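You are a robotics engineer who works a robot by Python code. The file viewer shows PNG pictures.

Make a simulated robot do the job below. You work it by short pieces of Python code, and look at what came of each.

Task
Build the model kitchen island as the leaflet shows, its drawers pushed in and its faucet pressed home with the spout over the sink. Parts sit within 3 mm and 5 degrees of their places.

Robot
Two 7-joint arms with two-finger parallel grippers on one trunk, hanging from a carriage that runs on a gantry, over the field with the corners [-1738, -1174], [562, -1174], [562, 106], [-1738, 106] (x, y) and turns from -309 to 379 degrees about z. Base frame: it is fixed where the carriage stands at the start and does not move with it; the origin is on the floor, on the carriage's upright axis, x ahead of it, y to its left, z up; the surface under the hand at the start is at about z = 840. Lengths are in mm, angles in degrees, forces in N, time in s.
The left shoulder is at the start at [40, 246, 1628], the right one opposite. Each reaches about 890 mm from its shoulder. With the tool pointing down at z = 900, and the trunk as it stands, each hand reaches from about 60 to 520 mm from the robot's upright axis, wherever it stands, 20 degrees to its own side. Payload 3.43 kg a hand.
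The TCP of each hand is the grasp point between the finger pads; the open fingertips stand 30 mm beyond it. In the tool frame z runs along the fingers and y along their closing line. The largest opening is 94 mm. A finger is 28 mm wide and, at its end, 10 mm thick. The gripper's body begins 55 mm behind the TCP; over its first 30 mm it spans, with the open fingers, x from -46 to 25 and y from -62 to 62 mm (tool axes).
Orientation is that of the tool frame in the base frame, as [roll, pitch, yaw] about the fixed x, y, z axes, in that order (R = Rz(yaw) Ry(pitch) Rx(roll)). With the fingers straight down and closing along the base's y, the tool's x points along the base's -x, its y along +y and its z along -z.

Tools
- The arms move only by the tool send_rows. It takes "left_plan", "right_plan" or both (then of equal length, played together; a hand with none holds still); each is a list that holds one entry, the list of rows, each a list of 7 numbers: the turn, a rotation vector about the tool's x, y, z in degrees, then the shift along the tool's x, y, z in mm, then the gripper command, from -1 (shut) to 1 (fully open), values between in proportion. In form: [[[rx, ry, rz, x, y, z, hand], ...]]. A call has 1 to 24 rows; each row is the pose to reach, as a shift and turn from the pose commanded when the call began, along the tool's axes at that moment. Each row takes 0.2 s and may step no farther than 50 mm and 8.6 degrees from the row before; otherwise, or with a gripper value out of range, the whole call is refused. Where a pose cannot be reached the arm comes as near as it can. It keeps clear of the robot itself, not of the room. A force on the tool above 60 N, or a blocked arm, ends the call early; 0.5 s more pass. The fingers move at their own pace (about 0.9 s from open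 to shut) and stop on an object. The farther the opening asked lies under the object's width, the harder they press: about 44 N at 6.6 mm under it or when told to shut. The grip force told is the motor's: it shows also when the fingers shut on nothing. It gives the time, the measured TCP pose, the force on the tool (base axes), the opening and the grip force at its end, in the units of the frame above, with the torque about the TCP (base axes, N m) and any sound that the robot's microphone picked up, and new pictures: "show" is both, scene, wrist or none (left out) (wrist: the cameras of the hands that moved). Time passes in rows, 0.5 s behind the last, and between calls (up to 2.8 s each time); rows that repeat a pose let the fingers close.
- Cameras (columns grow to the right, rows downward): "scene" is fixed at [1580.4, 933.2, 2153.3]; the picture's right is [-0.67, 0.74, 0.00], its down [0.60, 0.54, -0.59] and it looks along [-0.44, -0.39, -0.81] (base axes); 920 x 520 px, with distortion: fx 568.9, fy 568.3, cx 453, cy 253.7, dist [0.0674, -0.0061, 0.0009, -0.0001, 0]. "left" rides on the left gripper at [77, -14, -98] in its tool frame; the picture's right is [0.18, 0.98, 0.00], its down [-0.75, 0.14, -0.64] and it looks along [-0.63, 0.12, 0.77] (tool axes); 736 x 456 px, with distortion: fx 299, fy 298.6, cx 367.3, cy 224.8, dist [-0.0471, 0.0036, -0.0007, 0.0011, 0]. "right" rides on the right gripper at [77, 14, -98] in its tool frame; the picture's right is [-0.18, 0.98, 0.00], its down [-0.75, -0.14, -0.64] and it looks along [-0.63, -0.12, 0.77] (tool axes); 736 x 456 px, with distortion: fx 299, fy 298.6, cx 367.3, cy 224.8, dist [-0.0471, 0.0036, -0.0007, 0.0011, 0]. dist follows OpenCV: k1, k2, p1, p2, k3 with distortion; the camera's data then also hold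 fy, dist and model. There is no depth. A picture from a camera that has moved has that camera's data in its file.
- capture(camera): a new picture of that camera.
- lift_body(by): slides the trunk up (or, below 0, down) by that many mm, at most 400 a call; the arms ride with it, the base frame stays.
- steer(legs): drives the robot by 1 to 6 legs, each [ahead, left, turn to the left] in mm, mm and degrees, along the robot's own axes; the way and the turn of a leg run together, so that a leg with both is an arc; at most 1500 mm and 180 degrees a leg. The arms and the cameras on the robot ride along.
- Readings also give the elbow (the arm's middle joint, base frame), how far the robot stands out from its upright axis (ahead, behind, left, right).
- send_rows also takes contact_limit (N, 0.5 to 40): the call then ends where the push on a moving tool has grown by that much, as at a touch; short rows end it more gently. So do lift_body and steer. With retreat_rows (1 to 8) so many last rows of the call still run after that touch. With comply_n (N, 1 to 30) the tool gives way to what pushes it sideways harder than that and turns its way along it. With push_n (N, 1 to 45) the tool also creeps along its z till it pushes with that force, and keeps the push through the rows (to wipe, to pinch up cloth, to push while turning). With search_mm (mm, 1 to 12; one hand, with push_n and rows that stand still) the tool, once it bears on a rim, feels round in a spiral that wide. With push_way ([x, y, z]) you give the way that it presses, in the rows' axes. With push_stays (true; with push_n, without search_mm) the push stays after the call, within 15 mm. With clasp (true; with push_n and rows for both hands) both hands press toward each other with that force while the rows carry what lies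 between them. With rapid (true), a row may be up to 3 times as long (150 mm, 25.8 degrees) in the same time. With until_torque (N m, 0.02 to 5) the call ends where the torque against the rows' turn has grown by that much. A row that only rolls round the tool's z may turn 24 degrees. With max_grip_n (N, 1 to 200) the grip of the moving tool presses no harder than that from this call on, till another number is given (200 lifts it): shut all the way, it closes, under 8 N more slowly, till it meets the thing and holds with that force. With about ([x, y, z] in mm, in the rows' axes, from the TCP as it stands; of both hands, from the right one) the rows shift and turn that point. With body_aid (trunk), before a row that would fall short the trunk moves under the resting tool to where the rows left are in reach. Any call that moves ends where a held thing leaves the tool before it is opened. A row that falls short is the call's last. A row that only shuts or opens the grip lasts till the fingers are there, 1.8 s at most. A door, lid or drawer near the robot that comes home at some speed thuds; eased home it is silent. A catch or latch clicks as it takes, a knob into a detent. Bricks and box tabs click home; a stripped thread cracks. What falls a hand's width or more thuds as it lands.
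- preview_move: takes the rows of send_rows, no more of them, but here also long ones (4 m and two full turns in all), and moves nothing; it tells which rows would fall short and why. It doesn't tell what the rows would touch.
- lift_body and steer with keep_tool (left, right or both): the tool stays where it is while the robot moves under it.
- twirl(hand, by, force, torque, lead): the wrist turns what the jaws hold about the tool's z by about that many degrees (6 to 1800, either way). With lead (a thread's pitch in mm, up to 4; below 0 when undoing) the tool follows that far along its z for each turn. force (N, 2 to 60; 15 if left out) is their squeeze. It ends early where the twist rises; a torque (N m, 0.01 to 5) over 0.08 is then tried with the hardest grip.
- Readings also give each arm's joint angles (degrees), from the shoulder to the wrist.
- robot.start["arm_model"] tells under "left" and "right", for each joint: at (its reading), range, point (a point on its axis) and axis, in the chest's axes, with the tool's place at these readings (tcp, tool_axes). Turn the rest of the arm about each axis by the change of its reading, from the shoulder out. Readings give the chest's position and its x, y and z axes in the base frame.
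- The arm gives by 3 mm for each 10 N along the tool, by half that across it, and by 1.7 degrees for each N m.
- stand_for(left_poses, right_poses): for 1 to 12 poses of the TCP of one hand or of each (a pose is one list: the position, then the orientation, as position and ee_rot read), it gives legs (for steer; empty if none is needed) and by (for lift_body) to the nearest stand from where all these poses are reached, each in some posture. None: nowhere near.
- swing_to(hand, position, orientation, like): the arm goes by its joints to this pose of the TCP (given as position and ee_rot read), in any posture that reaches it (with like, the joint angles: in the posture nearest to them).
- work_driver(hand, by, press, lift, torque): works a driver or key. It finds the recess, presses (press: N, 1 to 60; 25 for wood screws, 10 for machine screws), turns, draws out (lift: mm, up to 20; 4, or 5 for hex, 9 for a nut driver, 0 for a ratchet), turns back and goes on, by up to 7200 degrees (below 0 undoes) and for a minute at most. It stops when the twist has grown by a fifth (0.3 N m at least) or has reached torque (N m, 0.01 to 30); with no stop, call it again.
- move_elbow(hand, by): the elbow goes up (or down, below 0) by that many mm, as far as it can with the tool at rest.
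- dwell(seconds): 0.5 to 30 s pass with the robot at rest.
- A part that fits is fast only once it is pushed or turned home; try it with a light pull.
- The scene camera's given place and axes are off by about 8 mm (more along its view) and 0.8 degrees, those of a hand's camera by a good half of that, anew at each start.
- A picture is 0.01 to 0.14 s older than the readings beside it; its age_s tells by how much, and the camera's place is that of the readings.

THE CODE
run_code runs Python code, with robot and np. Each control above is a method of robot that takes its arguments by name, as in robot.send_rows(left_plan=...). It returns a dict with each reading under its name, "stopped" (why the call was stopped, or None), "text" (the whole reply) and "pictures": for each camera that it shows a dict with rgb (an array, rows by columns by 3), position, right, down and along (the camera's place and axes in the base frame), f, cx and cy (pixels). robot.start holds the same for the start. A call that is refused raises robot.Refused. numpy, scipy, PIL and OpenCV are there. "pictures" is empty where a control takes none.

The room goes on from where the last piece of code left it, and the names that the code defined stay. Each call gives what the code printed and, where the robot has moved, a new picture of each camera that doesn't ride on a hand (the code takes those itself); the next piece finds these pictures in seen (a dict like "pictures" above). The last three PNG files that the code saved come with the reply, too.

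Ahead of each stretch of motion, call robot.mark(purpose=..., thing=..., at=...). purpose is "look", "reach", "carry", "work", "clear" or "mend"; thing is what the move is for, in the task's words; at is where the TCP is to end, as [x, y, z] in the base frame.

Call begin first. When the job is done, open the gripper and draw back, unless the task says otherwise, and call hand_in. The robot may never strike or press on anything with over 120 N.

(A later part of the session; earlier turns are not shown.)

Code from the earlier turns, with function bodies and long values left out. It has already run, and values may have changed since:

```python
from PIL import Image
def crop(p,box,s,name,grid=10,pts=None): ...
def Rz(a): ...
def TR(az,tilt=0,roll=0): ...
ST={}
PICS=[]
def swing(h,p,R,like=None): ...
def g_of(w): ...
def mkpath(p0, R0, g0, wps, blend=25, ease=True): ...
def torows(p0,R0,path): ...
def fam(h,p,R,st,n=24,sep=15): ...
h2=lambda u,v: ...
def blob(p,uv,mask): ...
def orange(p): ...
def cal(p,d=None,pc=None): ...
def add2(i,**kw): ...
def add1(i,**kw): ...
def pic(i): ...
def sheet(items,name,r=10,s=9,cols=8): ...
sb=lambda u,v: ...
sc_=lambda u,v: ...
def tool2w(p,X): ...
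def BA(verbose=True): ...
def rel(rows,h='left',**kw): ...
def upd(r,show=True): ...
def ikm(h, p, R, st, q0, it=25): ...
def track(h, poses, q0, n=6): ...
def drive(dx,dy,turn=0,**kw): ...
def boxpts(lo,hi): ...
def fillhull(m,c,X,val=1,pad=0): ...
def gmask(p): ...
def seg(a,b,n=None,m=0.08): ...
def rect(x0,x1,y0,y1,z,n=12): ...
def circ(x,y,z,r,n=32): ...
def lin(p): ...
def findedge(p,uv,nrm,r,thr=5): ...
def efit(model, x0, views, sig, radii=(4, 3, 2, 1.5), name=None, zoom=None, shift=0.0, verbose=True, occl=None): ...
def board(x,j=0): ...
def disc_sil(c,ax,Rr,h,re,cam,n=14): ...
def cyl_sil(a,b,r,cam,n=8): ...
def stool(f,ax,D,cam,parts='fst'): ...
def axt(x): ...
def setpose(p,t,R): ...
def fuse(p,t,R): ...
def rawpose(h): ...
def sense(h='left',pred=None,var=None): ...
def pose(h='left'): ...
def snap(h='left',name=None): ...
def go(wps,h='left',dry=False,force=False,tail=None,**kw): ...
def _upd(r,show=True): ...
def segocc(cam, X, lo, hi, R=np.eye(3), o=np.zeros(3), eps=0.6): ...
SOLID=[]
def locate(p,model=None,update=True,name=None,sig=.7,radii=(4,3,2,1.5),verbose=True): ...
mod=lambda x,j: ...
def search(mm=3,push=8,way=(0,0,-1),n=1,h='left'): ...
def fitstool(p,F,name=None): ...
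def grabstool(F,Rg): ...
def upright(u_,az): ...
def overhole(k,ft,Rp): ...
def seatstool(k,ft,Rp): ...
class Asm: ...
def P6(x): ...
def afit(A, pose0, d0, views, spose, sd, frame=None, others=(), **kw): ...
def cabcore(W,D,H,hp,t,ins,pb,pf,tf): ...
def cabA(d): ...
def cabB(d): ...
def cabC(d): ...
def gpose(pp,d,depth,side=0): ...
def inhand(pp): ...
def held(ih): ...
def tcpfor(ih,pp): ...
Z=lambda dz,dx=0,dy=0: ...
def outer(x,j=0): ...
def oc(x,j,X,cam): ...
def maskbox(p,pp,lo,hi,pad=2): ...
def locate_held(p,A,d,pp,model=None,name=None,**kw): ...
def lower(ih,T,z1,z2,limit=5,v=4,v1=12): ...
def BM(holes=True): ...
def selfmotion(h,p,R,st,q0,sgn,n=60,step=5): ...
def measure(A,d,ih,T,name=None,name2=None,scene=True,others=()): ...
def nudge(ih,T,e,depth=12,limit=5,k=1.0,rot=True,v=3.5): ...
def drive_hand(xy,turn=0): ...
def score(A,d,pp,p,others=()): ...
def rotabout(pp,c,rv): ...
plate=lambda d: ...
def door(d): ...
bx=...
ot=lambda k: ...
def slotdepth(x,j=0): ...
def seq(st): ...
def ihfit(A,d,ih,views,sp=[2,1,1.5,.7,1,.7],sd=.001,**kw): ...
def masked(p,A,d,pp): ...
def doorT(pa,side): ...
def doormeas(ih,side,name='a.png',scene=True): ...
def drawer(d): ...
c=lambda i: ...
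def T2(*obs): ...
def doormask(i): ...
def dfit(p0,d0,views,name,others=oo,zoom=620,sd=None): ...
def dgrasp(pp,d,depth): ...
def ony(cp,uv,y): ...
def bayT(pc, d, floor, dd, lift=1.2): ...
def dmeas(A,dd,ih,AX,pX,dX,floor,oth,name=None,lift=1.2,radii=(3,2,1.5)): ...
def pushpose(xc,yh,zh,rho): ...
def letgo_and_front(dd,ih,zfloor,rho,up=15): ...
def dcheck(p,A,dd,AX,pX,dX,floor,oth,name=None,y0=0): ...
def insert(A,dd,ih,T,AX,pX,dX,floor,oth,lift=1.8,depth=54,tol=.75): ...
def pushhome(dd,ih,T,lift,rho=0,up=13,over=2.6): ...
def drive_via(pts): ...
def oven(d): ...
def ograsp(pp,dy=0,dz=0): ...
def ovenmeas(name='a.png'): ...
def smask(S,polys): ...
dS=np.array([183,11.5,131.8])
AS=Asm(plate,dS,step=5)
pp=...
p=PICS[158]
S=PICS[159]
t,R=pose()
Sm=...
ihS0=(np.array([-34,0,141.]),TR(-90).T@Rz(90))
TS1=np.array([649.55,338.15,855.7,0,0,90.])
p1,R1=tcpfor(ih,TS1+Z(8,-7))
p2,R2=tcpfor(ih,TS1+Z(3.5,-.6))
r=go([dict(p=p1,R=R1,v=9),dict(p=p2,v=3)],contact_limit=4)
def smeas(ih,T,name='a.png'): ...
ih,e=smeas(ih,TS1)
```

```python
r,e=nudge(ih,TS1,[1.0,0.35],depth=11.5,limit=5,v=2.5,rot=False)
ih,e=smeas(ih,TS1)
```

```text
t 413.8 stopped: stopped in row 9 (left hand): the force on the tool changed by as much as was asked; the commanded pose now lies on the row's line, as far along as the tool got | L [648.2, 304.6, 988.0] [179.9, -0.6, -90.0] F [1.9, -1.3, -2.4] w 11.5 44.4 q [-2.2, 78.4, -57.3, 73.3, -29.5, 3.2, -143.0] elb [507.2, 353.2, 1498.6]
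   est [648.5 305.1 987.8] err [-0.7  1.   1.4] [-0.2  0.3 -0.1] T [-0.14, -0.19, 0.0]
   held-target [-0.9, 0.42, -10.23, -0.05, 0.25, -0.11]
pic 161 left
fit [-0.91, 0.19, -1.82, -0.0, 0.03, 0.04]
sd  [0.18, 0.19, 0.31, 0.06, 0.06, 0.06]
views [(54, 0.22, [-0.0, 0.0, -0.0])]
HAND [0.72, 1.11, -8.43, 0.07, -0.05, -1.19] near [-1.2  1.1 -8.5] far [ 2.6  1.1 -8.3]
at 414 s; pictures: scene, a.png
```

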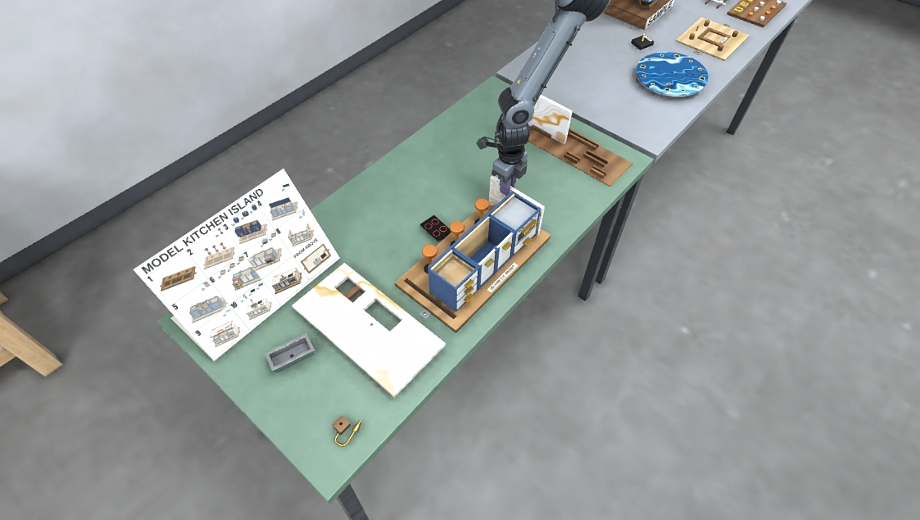

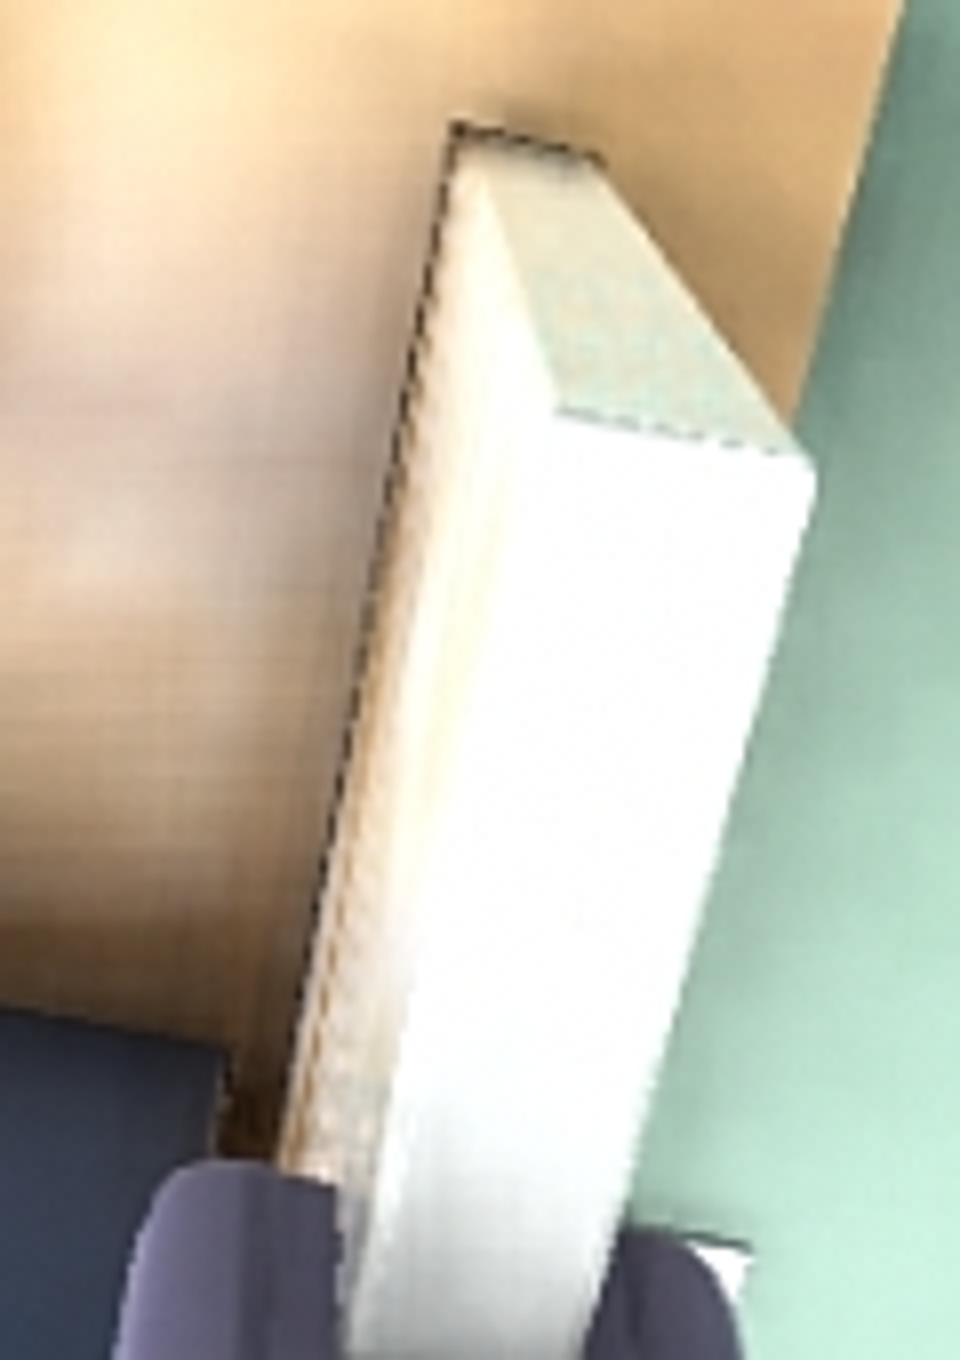

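```python
robot.mark(purpose='clear',thing='end panel',at=[648.5,305,1022])
t,R=pose()
r=go([dict(p=t,g=g_of(22),n=1.8),dict(p=t+[0,0,34],g=g_of(28),v=16)])
p=snap('left','c.png')
pp,dd=afit(AS,TS1+Z(-9.3),dS,[p],[1,1,2,.5,.5,.3],.001,others=[((600,220,840),(700,460,855.6))]+SOLID,radii=(3,2,1.5))
robot.mark(purpose='reach',thing='end panel',at=[265.5,133,986])
drive_hand((265.5,133))
p=snap('left','a.png')
pp,dd=afit(AS,[265.4,166.2,845,0,0,90],dS,[p],[2,2,.7,.5,.1,.5],.001,others=[((250,125,845),(282,210,857))],name='b.png',radii=(4,3,2,1.5),zoom=900)
```

```text
t 415.5 stopped: None | L [646.3, 305.0, 1021.9] [-180.0, -0.3, -90.0] F [-1.2, -0.3, -0.4] w 27.5 0.0 q [-4.0, 84.8, -57.1, 80.9, -28.5, 3.0, -139.0] elb [514.5, 358.8, 1538.3]
   est [ 648.3  304.8 1023.1] err [-1.1 -0.1 -0.4] [ 0.2 -0.   0.1] T [-0.02, 0.01, 0.02]
pic 162 left
fit [650.75, 337.59, 854.55, -0.14, 0.19, 90.16, 183.0, 11.5, 131.8]
sd  [0.34, 0.38, 1.55, 0.15, 0.19, 0.1, 0.0, 0.0, 0.0]
views [(48, 0.16, [0.0, -0.0, 0.0])]
   new stand [-323.7 -180.1]
t 418.4 stopped: None | L [255.7, 122.2, 1023.2] [-179.9, -0.3, -90.4] F [-0.1, 0.9, 0.2] w 27.5 0.1 q [-3.9, 84.7, -57.1, 80.9, -28.6, 3.0, -139.0] elb [121.0, 177.4, 1536.7]
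   stand [-334.5 -184.5  -46.2 1593.2]
pic 163 left
fit [265.9, 164.46, 849.75, -0.14, -0.08, 89.95, 183.0, 11.5, 131.8]
sd  [0.21, 0.26, 1.4, 0.07, 0.11, 0.09, 0.0, 0.0, 0.0]
views [(52, 0.16, [0.0, -0.0, 0.0])]
at 418 s; pictures: scene, c.png, a.png, b.png
```

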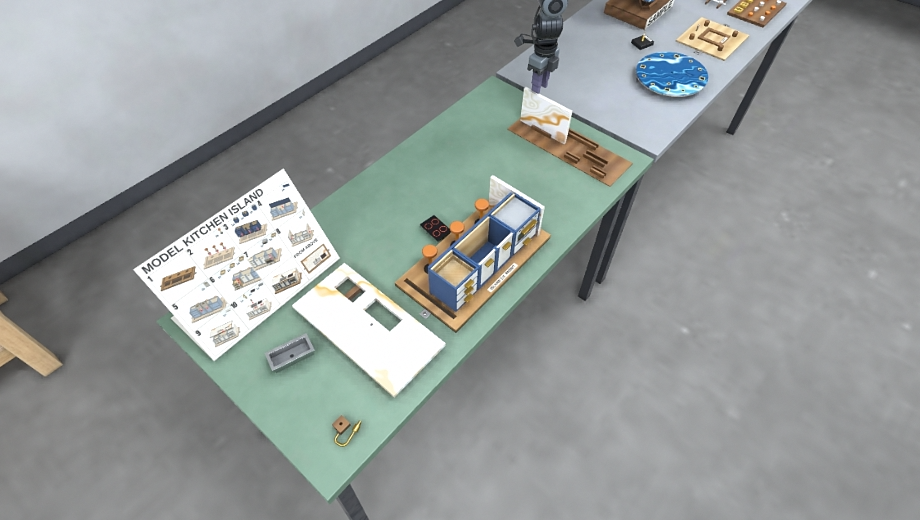

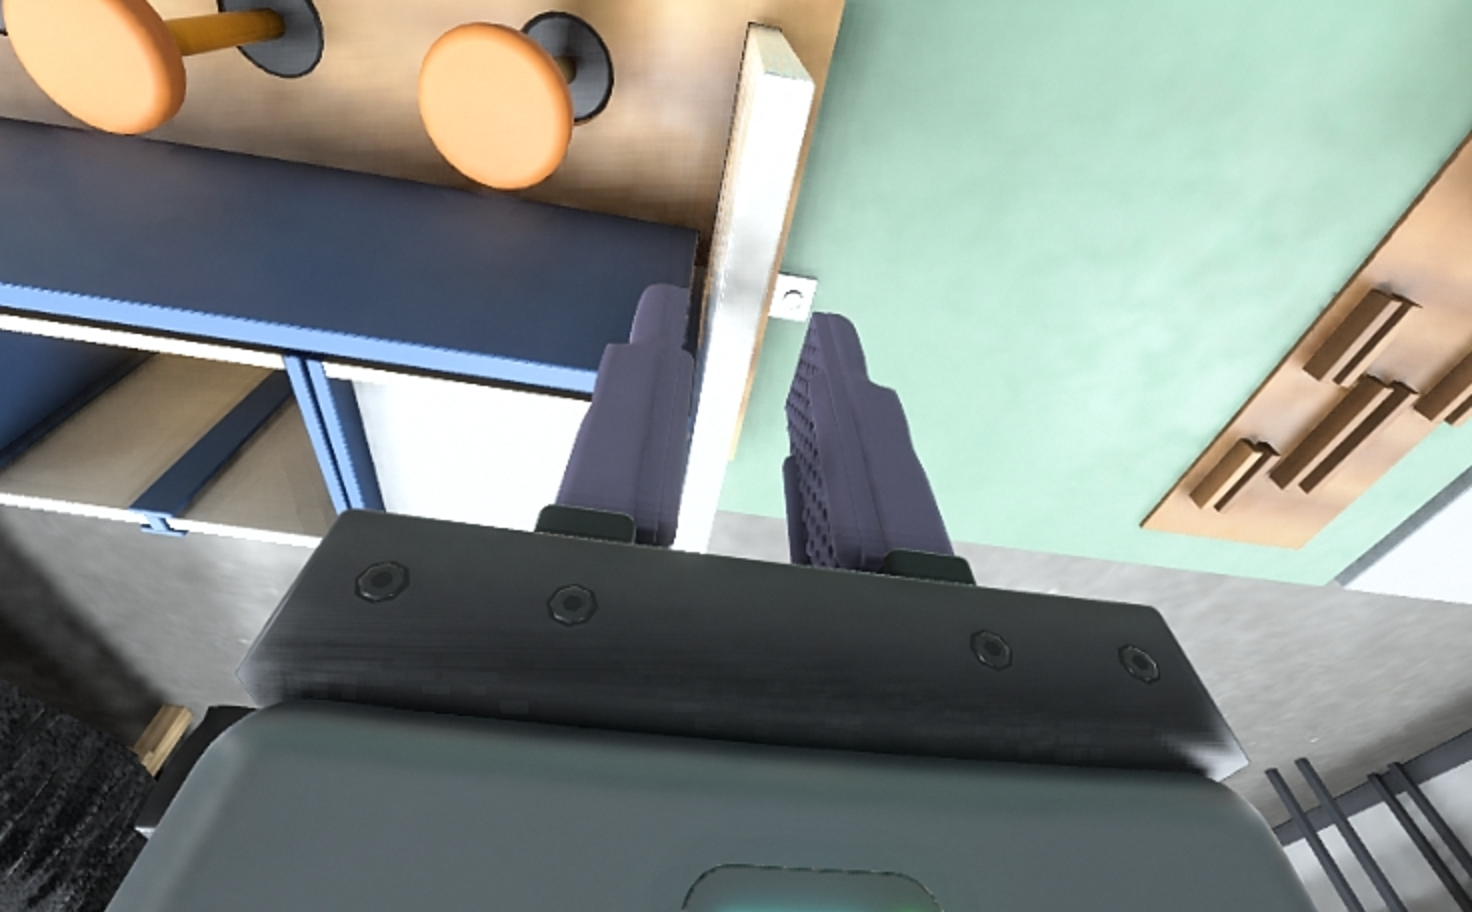

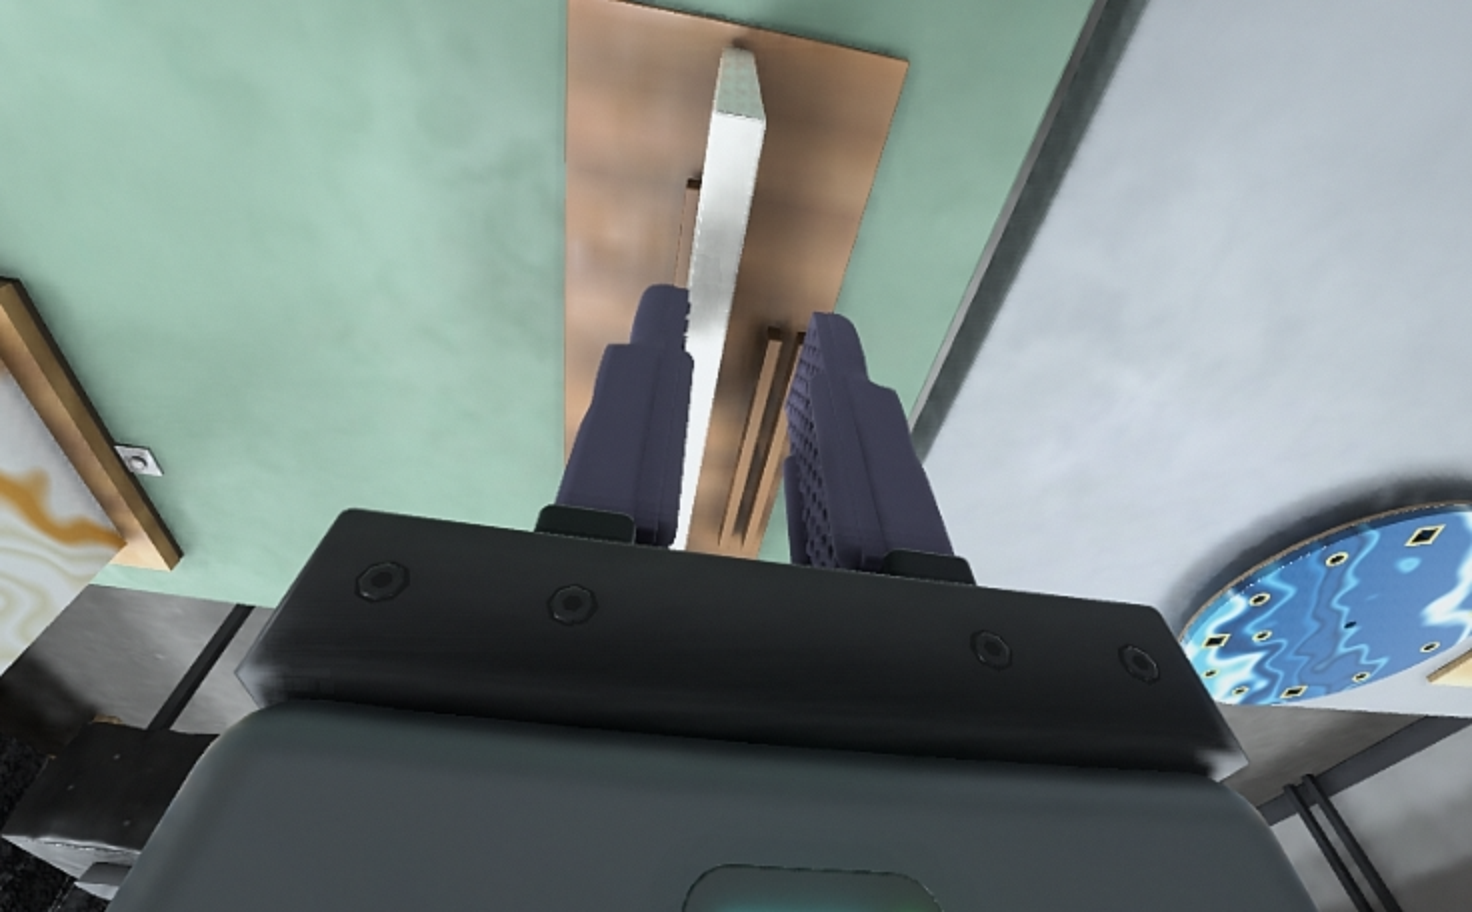

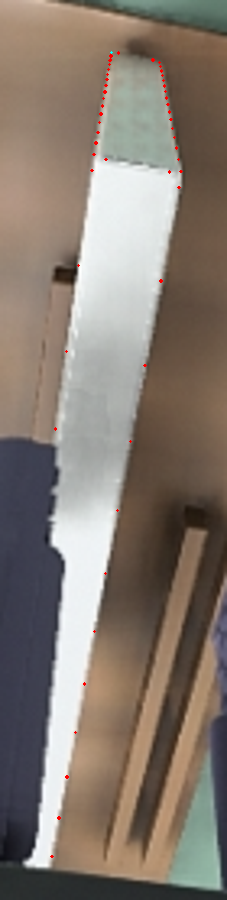

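```python
pp_,_=afit(AS,TS1+Z(-9.3),dS,[snap('scene')],[.3,.3,3,.2,.2,.1],.001,others=[((600,220,840),(700,460,855.6))]+SOLID,radii=(2,1.5,1.2))
r=go([dict(p=[265.7,132.3,1012],R=TR(-90),v=12),dict(p=[265.7,132.3,986],v=10)])
rel([[0,0,0,0,0,0,-1]]); assert 9<ST['left_gripper_width']<13
p=snap('left')
ih,dd=ihfit(AS,dS,(np.array([-33.5,-.2,141.5]),ih[1] if False else TR(-90).T@Rz(90)),[p],sp=[1,1.5,.3,.5,.3,.1],radii=(4,3,2,1.5),others=[((250,125,845),(282,210,857))]); print(ih[0],held(ih))
robot.mark(purpose='carry',thing='end panel',at=[1015.5,305,987])
t,R=pose()
r=go([dict(p=t+[0,0,25],v=14),dict(p=t+[0,0,150],v=36)])
assert not r['stopped']
drive_hand((1030,305))
p=snap('left','a.png'); S=snap('scene'); crop(S,(380,170,500,320),7,'c.png')
```

```text
pic 164 scene
fit [649.5, 338.23, 846.55, -0.01, 0.07, 89.99, 183.0, 11.5, 131.8]
sd  [0.28, 0.25, 0.74, 0.18, 0.17, 0.09, 0.0, 0.0, 0.0]
views [(77, 0.23, [-0.0, 0.0, 0.0])]
t 419.9 stopped: None | L [264.7, 132.6, 985.7] [179.7, -0.2, -89.9] F [-0.1, -0.2, 0.3] w 27.5 0.3 q [-1.1, 77.0, -57.2, 69.4, -31.1, 4.9, -144.7] elb [114.1, 167.9, 1492.9]
   est [265.4 132.6 985.9] err [-0.3  0.3 -0.1] [-0.1  0.3  0. ] T [0.04, -0.01, 0.01]
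t 420.6 stopped: None | L [265.2, 133.0, 985.7] [179.7, -0.1, -90.0] F [0.3, 0.3, -0.4] w 11.4 44.3 q [-1.1, 77.0, -57.2, 69.4, -31.1, 5.0, -144.7] elb [115.1, 172.5, 1492.8]
    left_mean force : [0.03, 0.1, 0.05]
   T [0.03, -0.04, 0.02]
pic 165 left
fit [265.74, 165.22, 843.78, -0.22, 0.15, 89.98, 183.0, 11.5, 131.8]
sd  [0.2, 0.14, 0.3, 0.08, 0.08, 0.1, 0.0, 0.0, 0.0]
views [(45, 0.17, [0.0, -0.0, -0.0])]
[-32.1  -0.9 141.5] [265.7 165.2 843.8  -0.2   0.2  90. ]
t 422.5 stopped: None | L [262.7, 132.0, 1137.2] [179.8, -0.3, -89.9] F [0.1, 0.0, -1.5] w 11.4 43.8 q [-4.6, 104.9, -59.9, 96.9, -24.6, 9.0, -129.5] elb [128.8, 174.4, 1653.4]
   est [ 263.3  132.4 1137.3] err [-2.3 -0.8  2. ] [-0.3 -0.1  0.1] T [-0.06, 0.05, 0.01]
   new stand [431.7 -12.1]
t 426.7 stopped: None | L [1019.5, 332.3, 1136.8] [179.8, -0.3, -89.1] F [1.0, -0.4, -2.0] w 11.4 44.4 q [-4.7, 104.8, -59.9, 96.8, -24.6, 8.9, -129.6] elb [881.4, 371.5, 1653.8]
   stand [ 427.     4.1  -45.2 1594.8]
pic 166 left
pic 167 scene
at 427 s; pictures: scene, a.png, c.png
```

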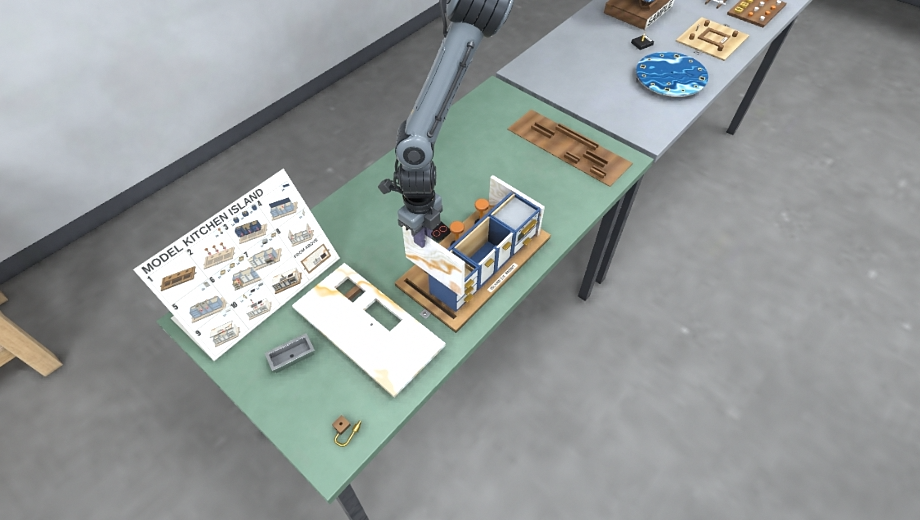

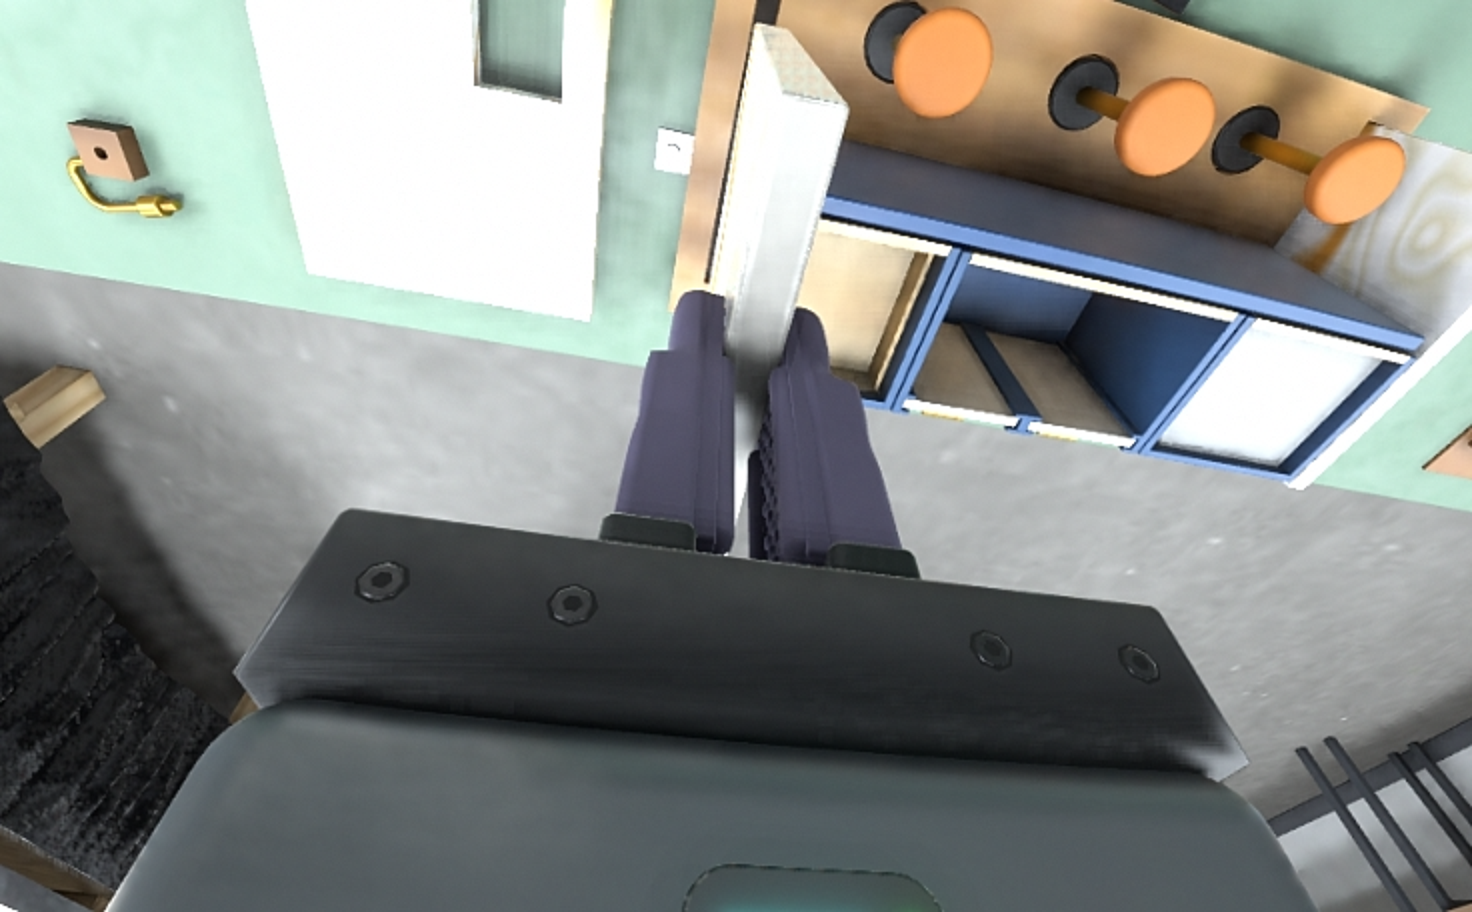

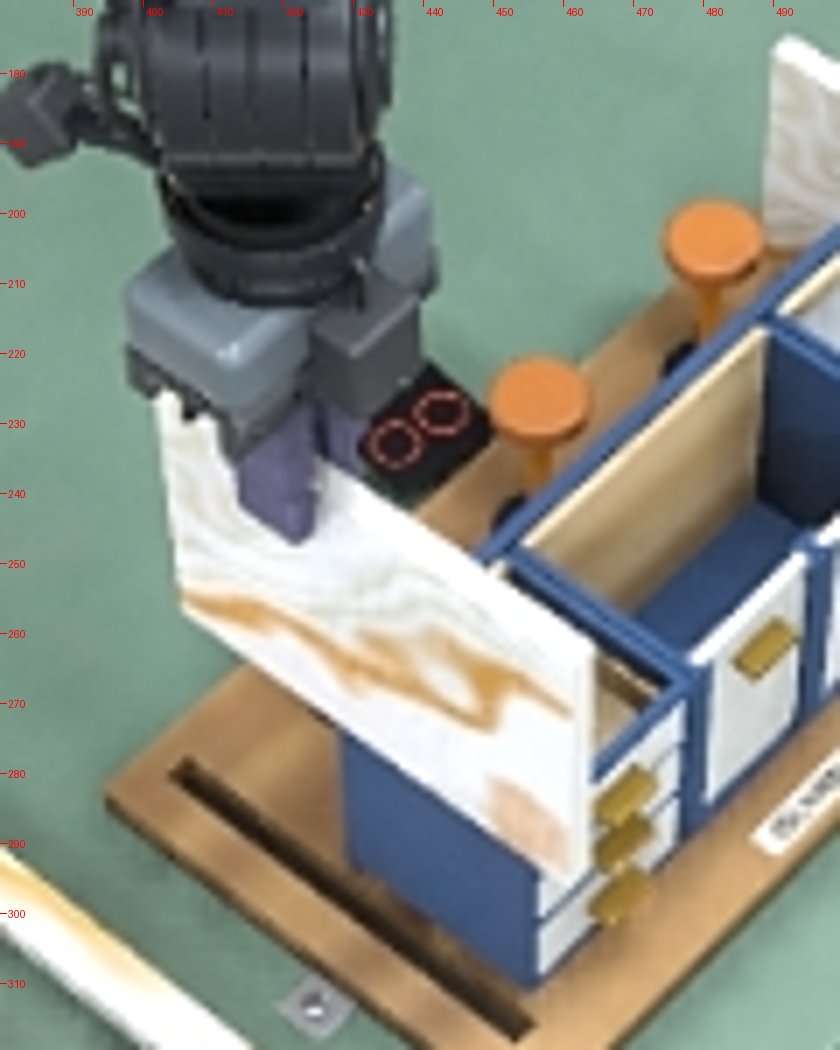

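```python
p=PICS[166]
ih,dd=ihfit(AS,dS,ih,[p,PICS[165]],sp=[.7,.7,.1,.3,.2,.1],radii=(3,2,1.5),verbose=False); print(ih[0],held(ih))
TS2=np.array([1015.5,338.15,855.7,0,0,90.])
p0,R1=tcpfor(ih,TS2+Z(128,10,2)); p1,R1=tcpfor(ih,TS2+Z(14,6)); p2,R2=tcpfor(ih,TS2+Z(4,1))
r=go([dict(p=p0,R=R1,v=14),dict(p=p1,v=30),dict(p=p2,v=4)])
ih,e=smeas(ih,TS2); S=snap('scene'); crop(S,(385,215,480,330),9,'c.png')
```

```text
[-32.1  -1.  141.6] [1019.5  363.5  995.2   -0.3    0.4   90.8]
t 429.2 stopped: None | L [1016.3, 306.3, 999.6] [179.4, -0.1, -89.5] F [0.1, 0.5, -3.0] w 11.4 44.3 q [-3.4, 78.7, -52.3, 75.6, -34.0, 1.1, -143.0] elb [872.3, 370.9, 1503.4]
   est [1016.8  306.2  999.7] err [-0.1  0.4 -1.5] [-0.2  0.1  0.4] T [-0.05, -0.01, -0.01]
pic 168 left
fit [0.22, -1.1, -0.78, 0.03, 0.04, -0.01]
sd  [0.16, 0.19, 0.3, 0.07, 0.06, 0.03]
views [(111, 0.26, [0.0, -0.0, -0.0])]
HAND [0.28, 1.0, 3.15, 0.18, 0.2, 0.29] near [0.7 1.  3.5] far [-0.2  1.   2.8]
pic 169 scene
at 429 s; pictures: scene, a.png, c.png
```

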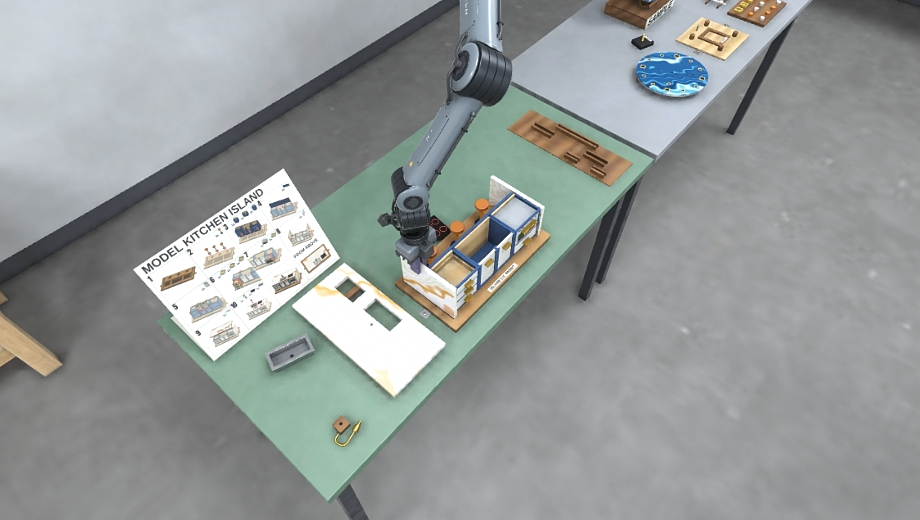

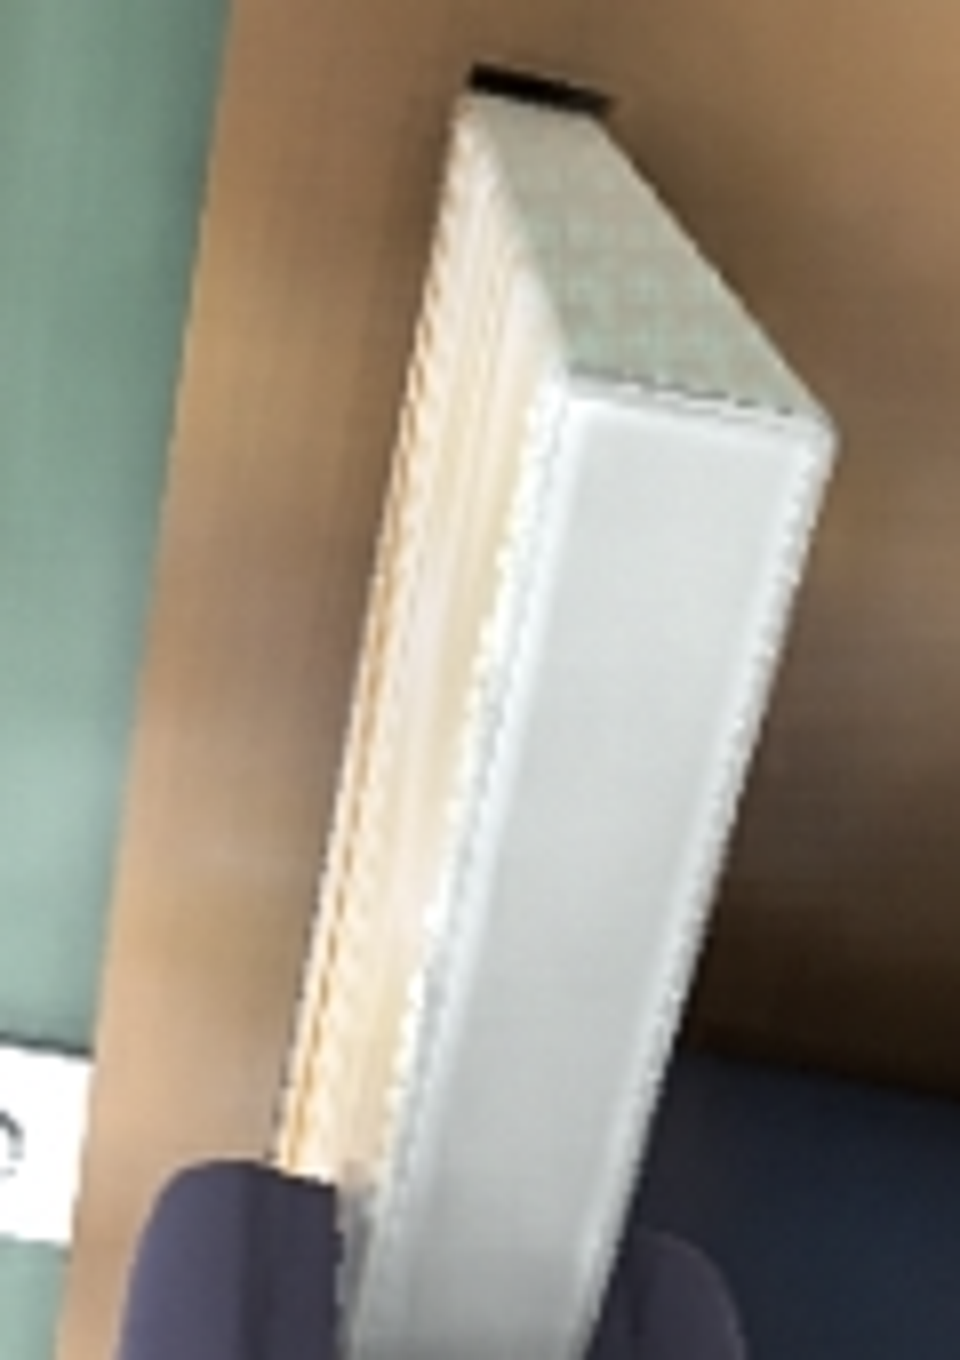

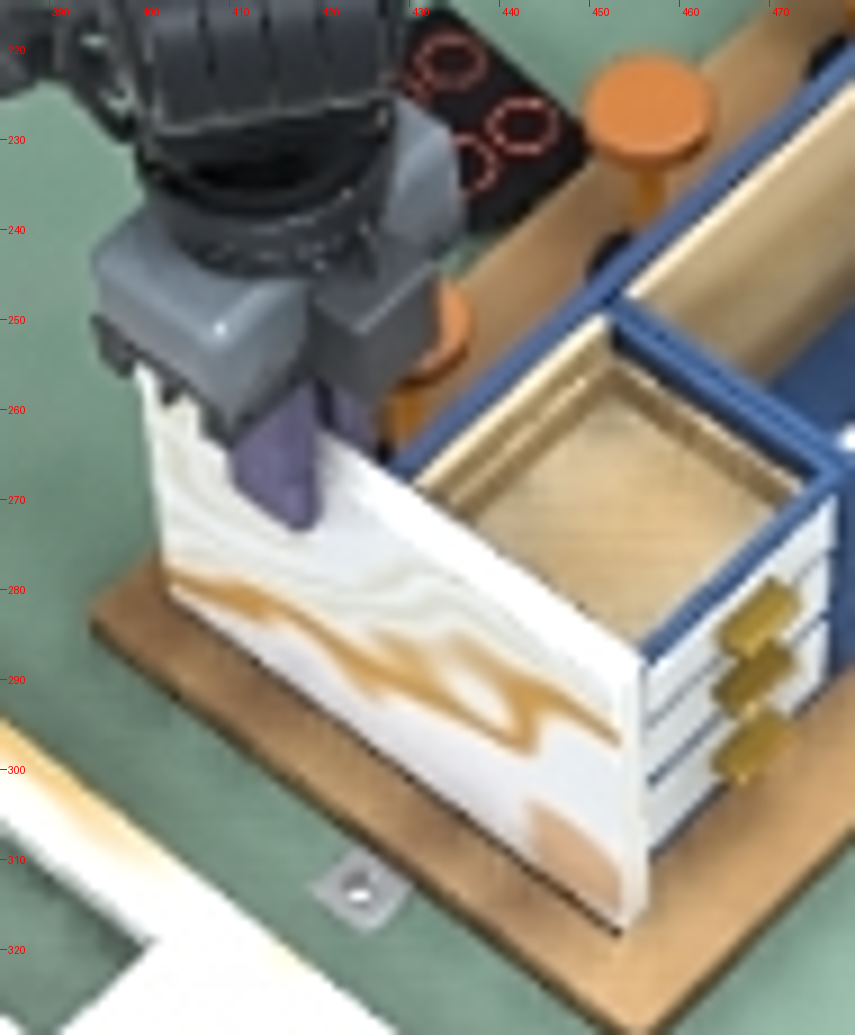

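```python
cur=held(ih); tg=cur.copy(); tg[:2]-=[0.3,1.0]; tg[5]-=0.25; tg[4]-=0.1
p1,R1=tcpfor(ih,tg); tg[2]=TS2[2]-11; p2,R2=tcpfor(ih,tg)
r=go([dict(p=p1,R=R1,n=2),dict(p=p2,v=2.5,sm=1)],contact_limit=5); print((held(ih)-TS2).round(2))
ih_,e=smeas(ih,TS2); S=snap('scene'); crop(S,(385,215,480,330),9,'c.png')
```

```text
t 431.2 stopped: None | L [1015.4, 305.9, 986.7] [179.7, 0.2, -90.0] F [0.0, 0.3, -1.9] w 11.4 43.6 q [-2.5, 76.5, -52.6, 73.3, -34.0, 0.4, -144.8] elb [872.5, 369.7, 1489.7]
   est [1016.1  306.1  986.7] err [-0.   0.   0.4] [ 0.1 -0.3 -0.3] T [-0.1, 0.0, -0.01]
[  0.8   0.3 -10.5  -0.1  -0.   -0.2]
pic 170 left
fit [0.29, 0.27, -1.97, 0.04, 0.02, 0.03]
sd  [0.16, 0.21, 0.27, 0.08, 0.06, 0.04]
views [(99, 0.28, [0.0, 0.0, -0.0])]
HAND [0.49, 0.43, -8.6, 0.21, -0.15, -0.75] near [-0.7  0.4 -8.8] far [ 1.7  0.4 -8.4]
pic 171 scene
at 431 s; pictures: scene, a.png, c.png
```

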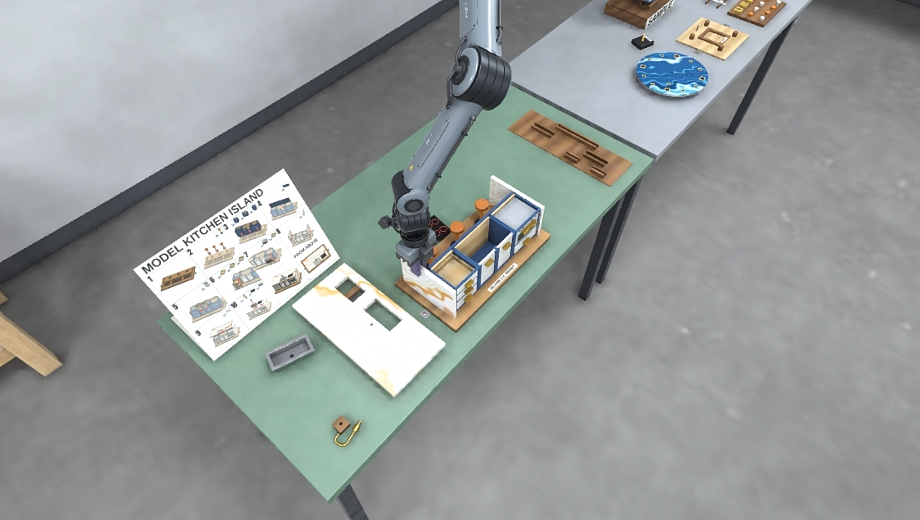

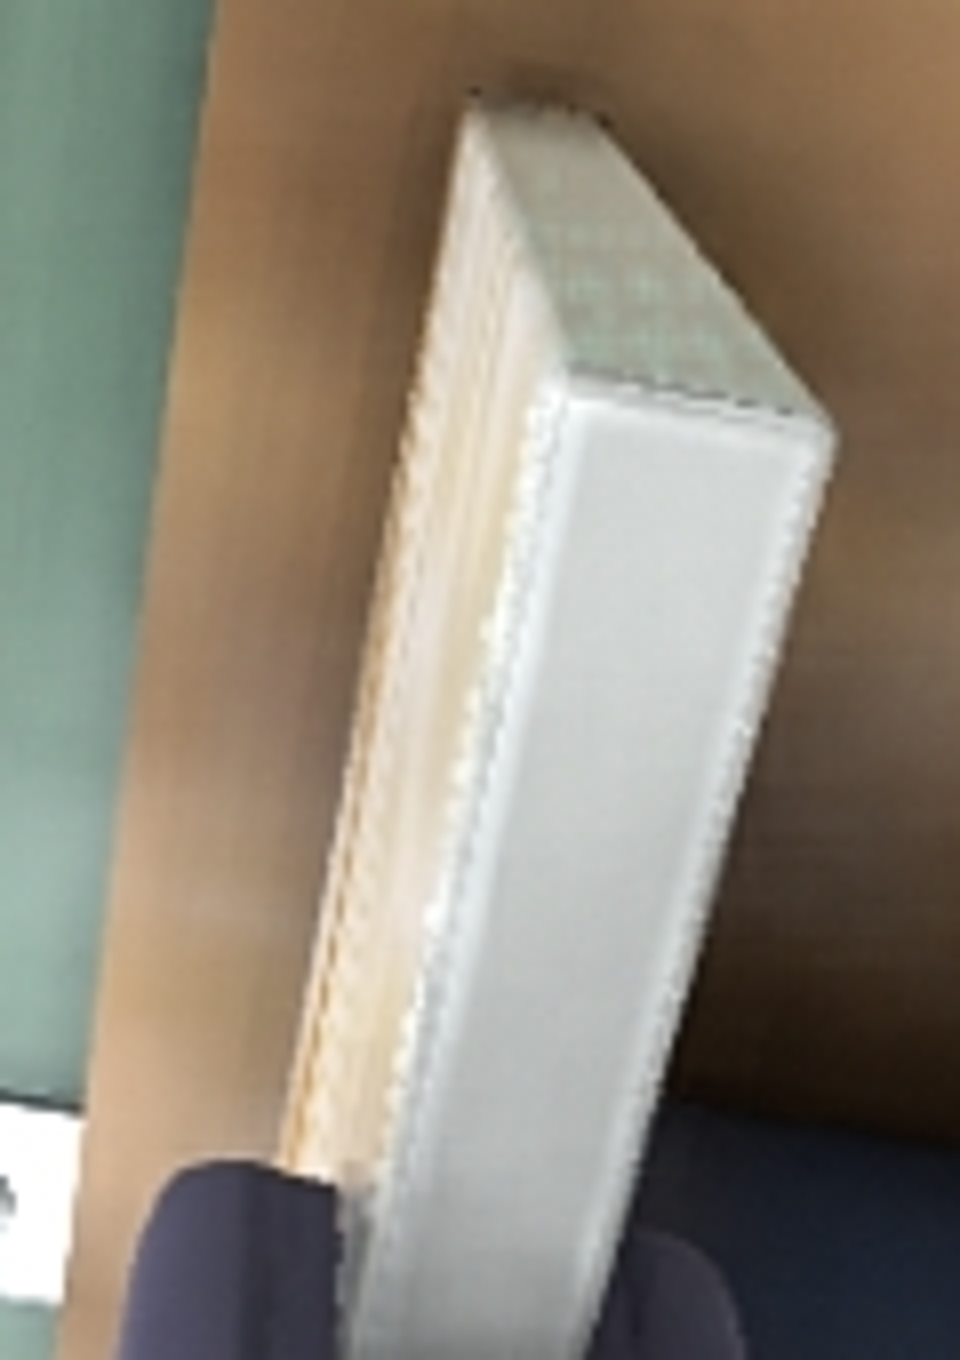

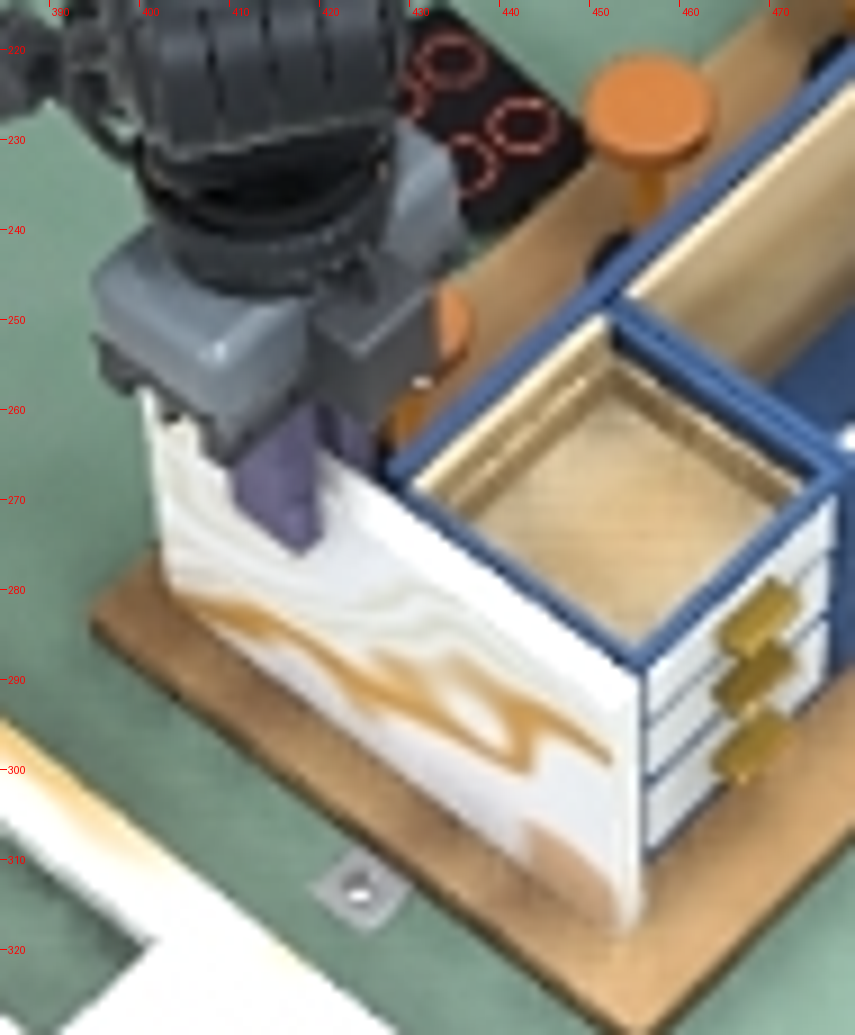

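```python
robot.mark(purpose='clear',thing='end panel',at=[1016,306,1025])
t,R=pose()
r=go([dict(p=t,g=g_of(22),n=1.8),dict(p=t+[0,0,38],g=g_of(36),v=16)])
p=snap('left','a.png'); S=snap('scene')
pp_,_=afit(AS,TS2+Z(-9.3),dS,[S],[.3,.3,3,.2,.2,.1],.001,others=[((900,220,840),(1100,460,855.6))]+SOLID+[((950,200,990),(1080,360,1300))],radii=(2,1.5,1.2))
SOLID+= [((643.8,246.6,850),(655.3,429.7,978.5)),((1009.7,246.6,850),(1021.3,429.7,978.5))]
ims=[]
for i,b in ((148,(600,240,736,380)),(112,(120,200,330,300)),(121,(90,200,300,300)),(117,(280,200,360,290))):
    ims.append(Image.fromarray(PICS[i]['rgb']).crop(b).resize((700,int(700*(b[3]-b[1])/(b[2]-b[0]))),Image.BICUBIC))
out=Image.new('RGB',(1400,1150),'white'); out.paste(ims[0],(0,0)); out.paste(ims[1],(700,0)); out.paste(ims[2],(700,350)); out.save('b.png')
crop(S,(280,250,460,410),7,'c.png')
```

```text
t 433.4 stopped: None | L [1014.7, 304.9, 1023.9] [179.5, 0.2, -90.0] F [0.2, 0.1, -0.8] w 36.0 0.1 q [-4.6, 83.3, -52.2, 81.1, -33.4, 0.9, -140.2] elb [878.5, 374.8, 1529.6]
   est [1015.9  305.7 1025.7] err [ 0.  -0.1 -0.9] [ 0.1  0.2 -0. ] T [0.04, -0.05, 0.0]
pic 172 left
pic 173 scene
fit [1015.61, 336.65, 846.76, 0.15, -0.17, 89.98, 183.0, 11.5, 131.8]
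sd  [0.32, 0.66, 1.54, 0.25, 0.28, 0.1, 0.0, 0.0, 0.0]
views [(44, 0.17, [0.0, -0.0, 0.0])]
at 433 s; pictures: scene, a.png, b.png, c.png
```

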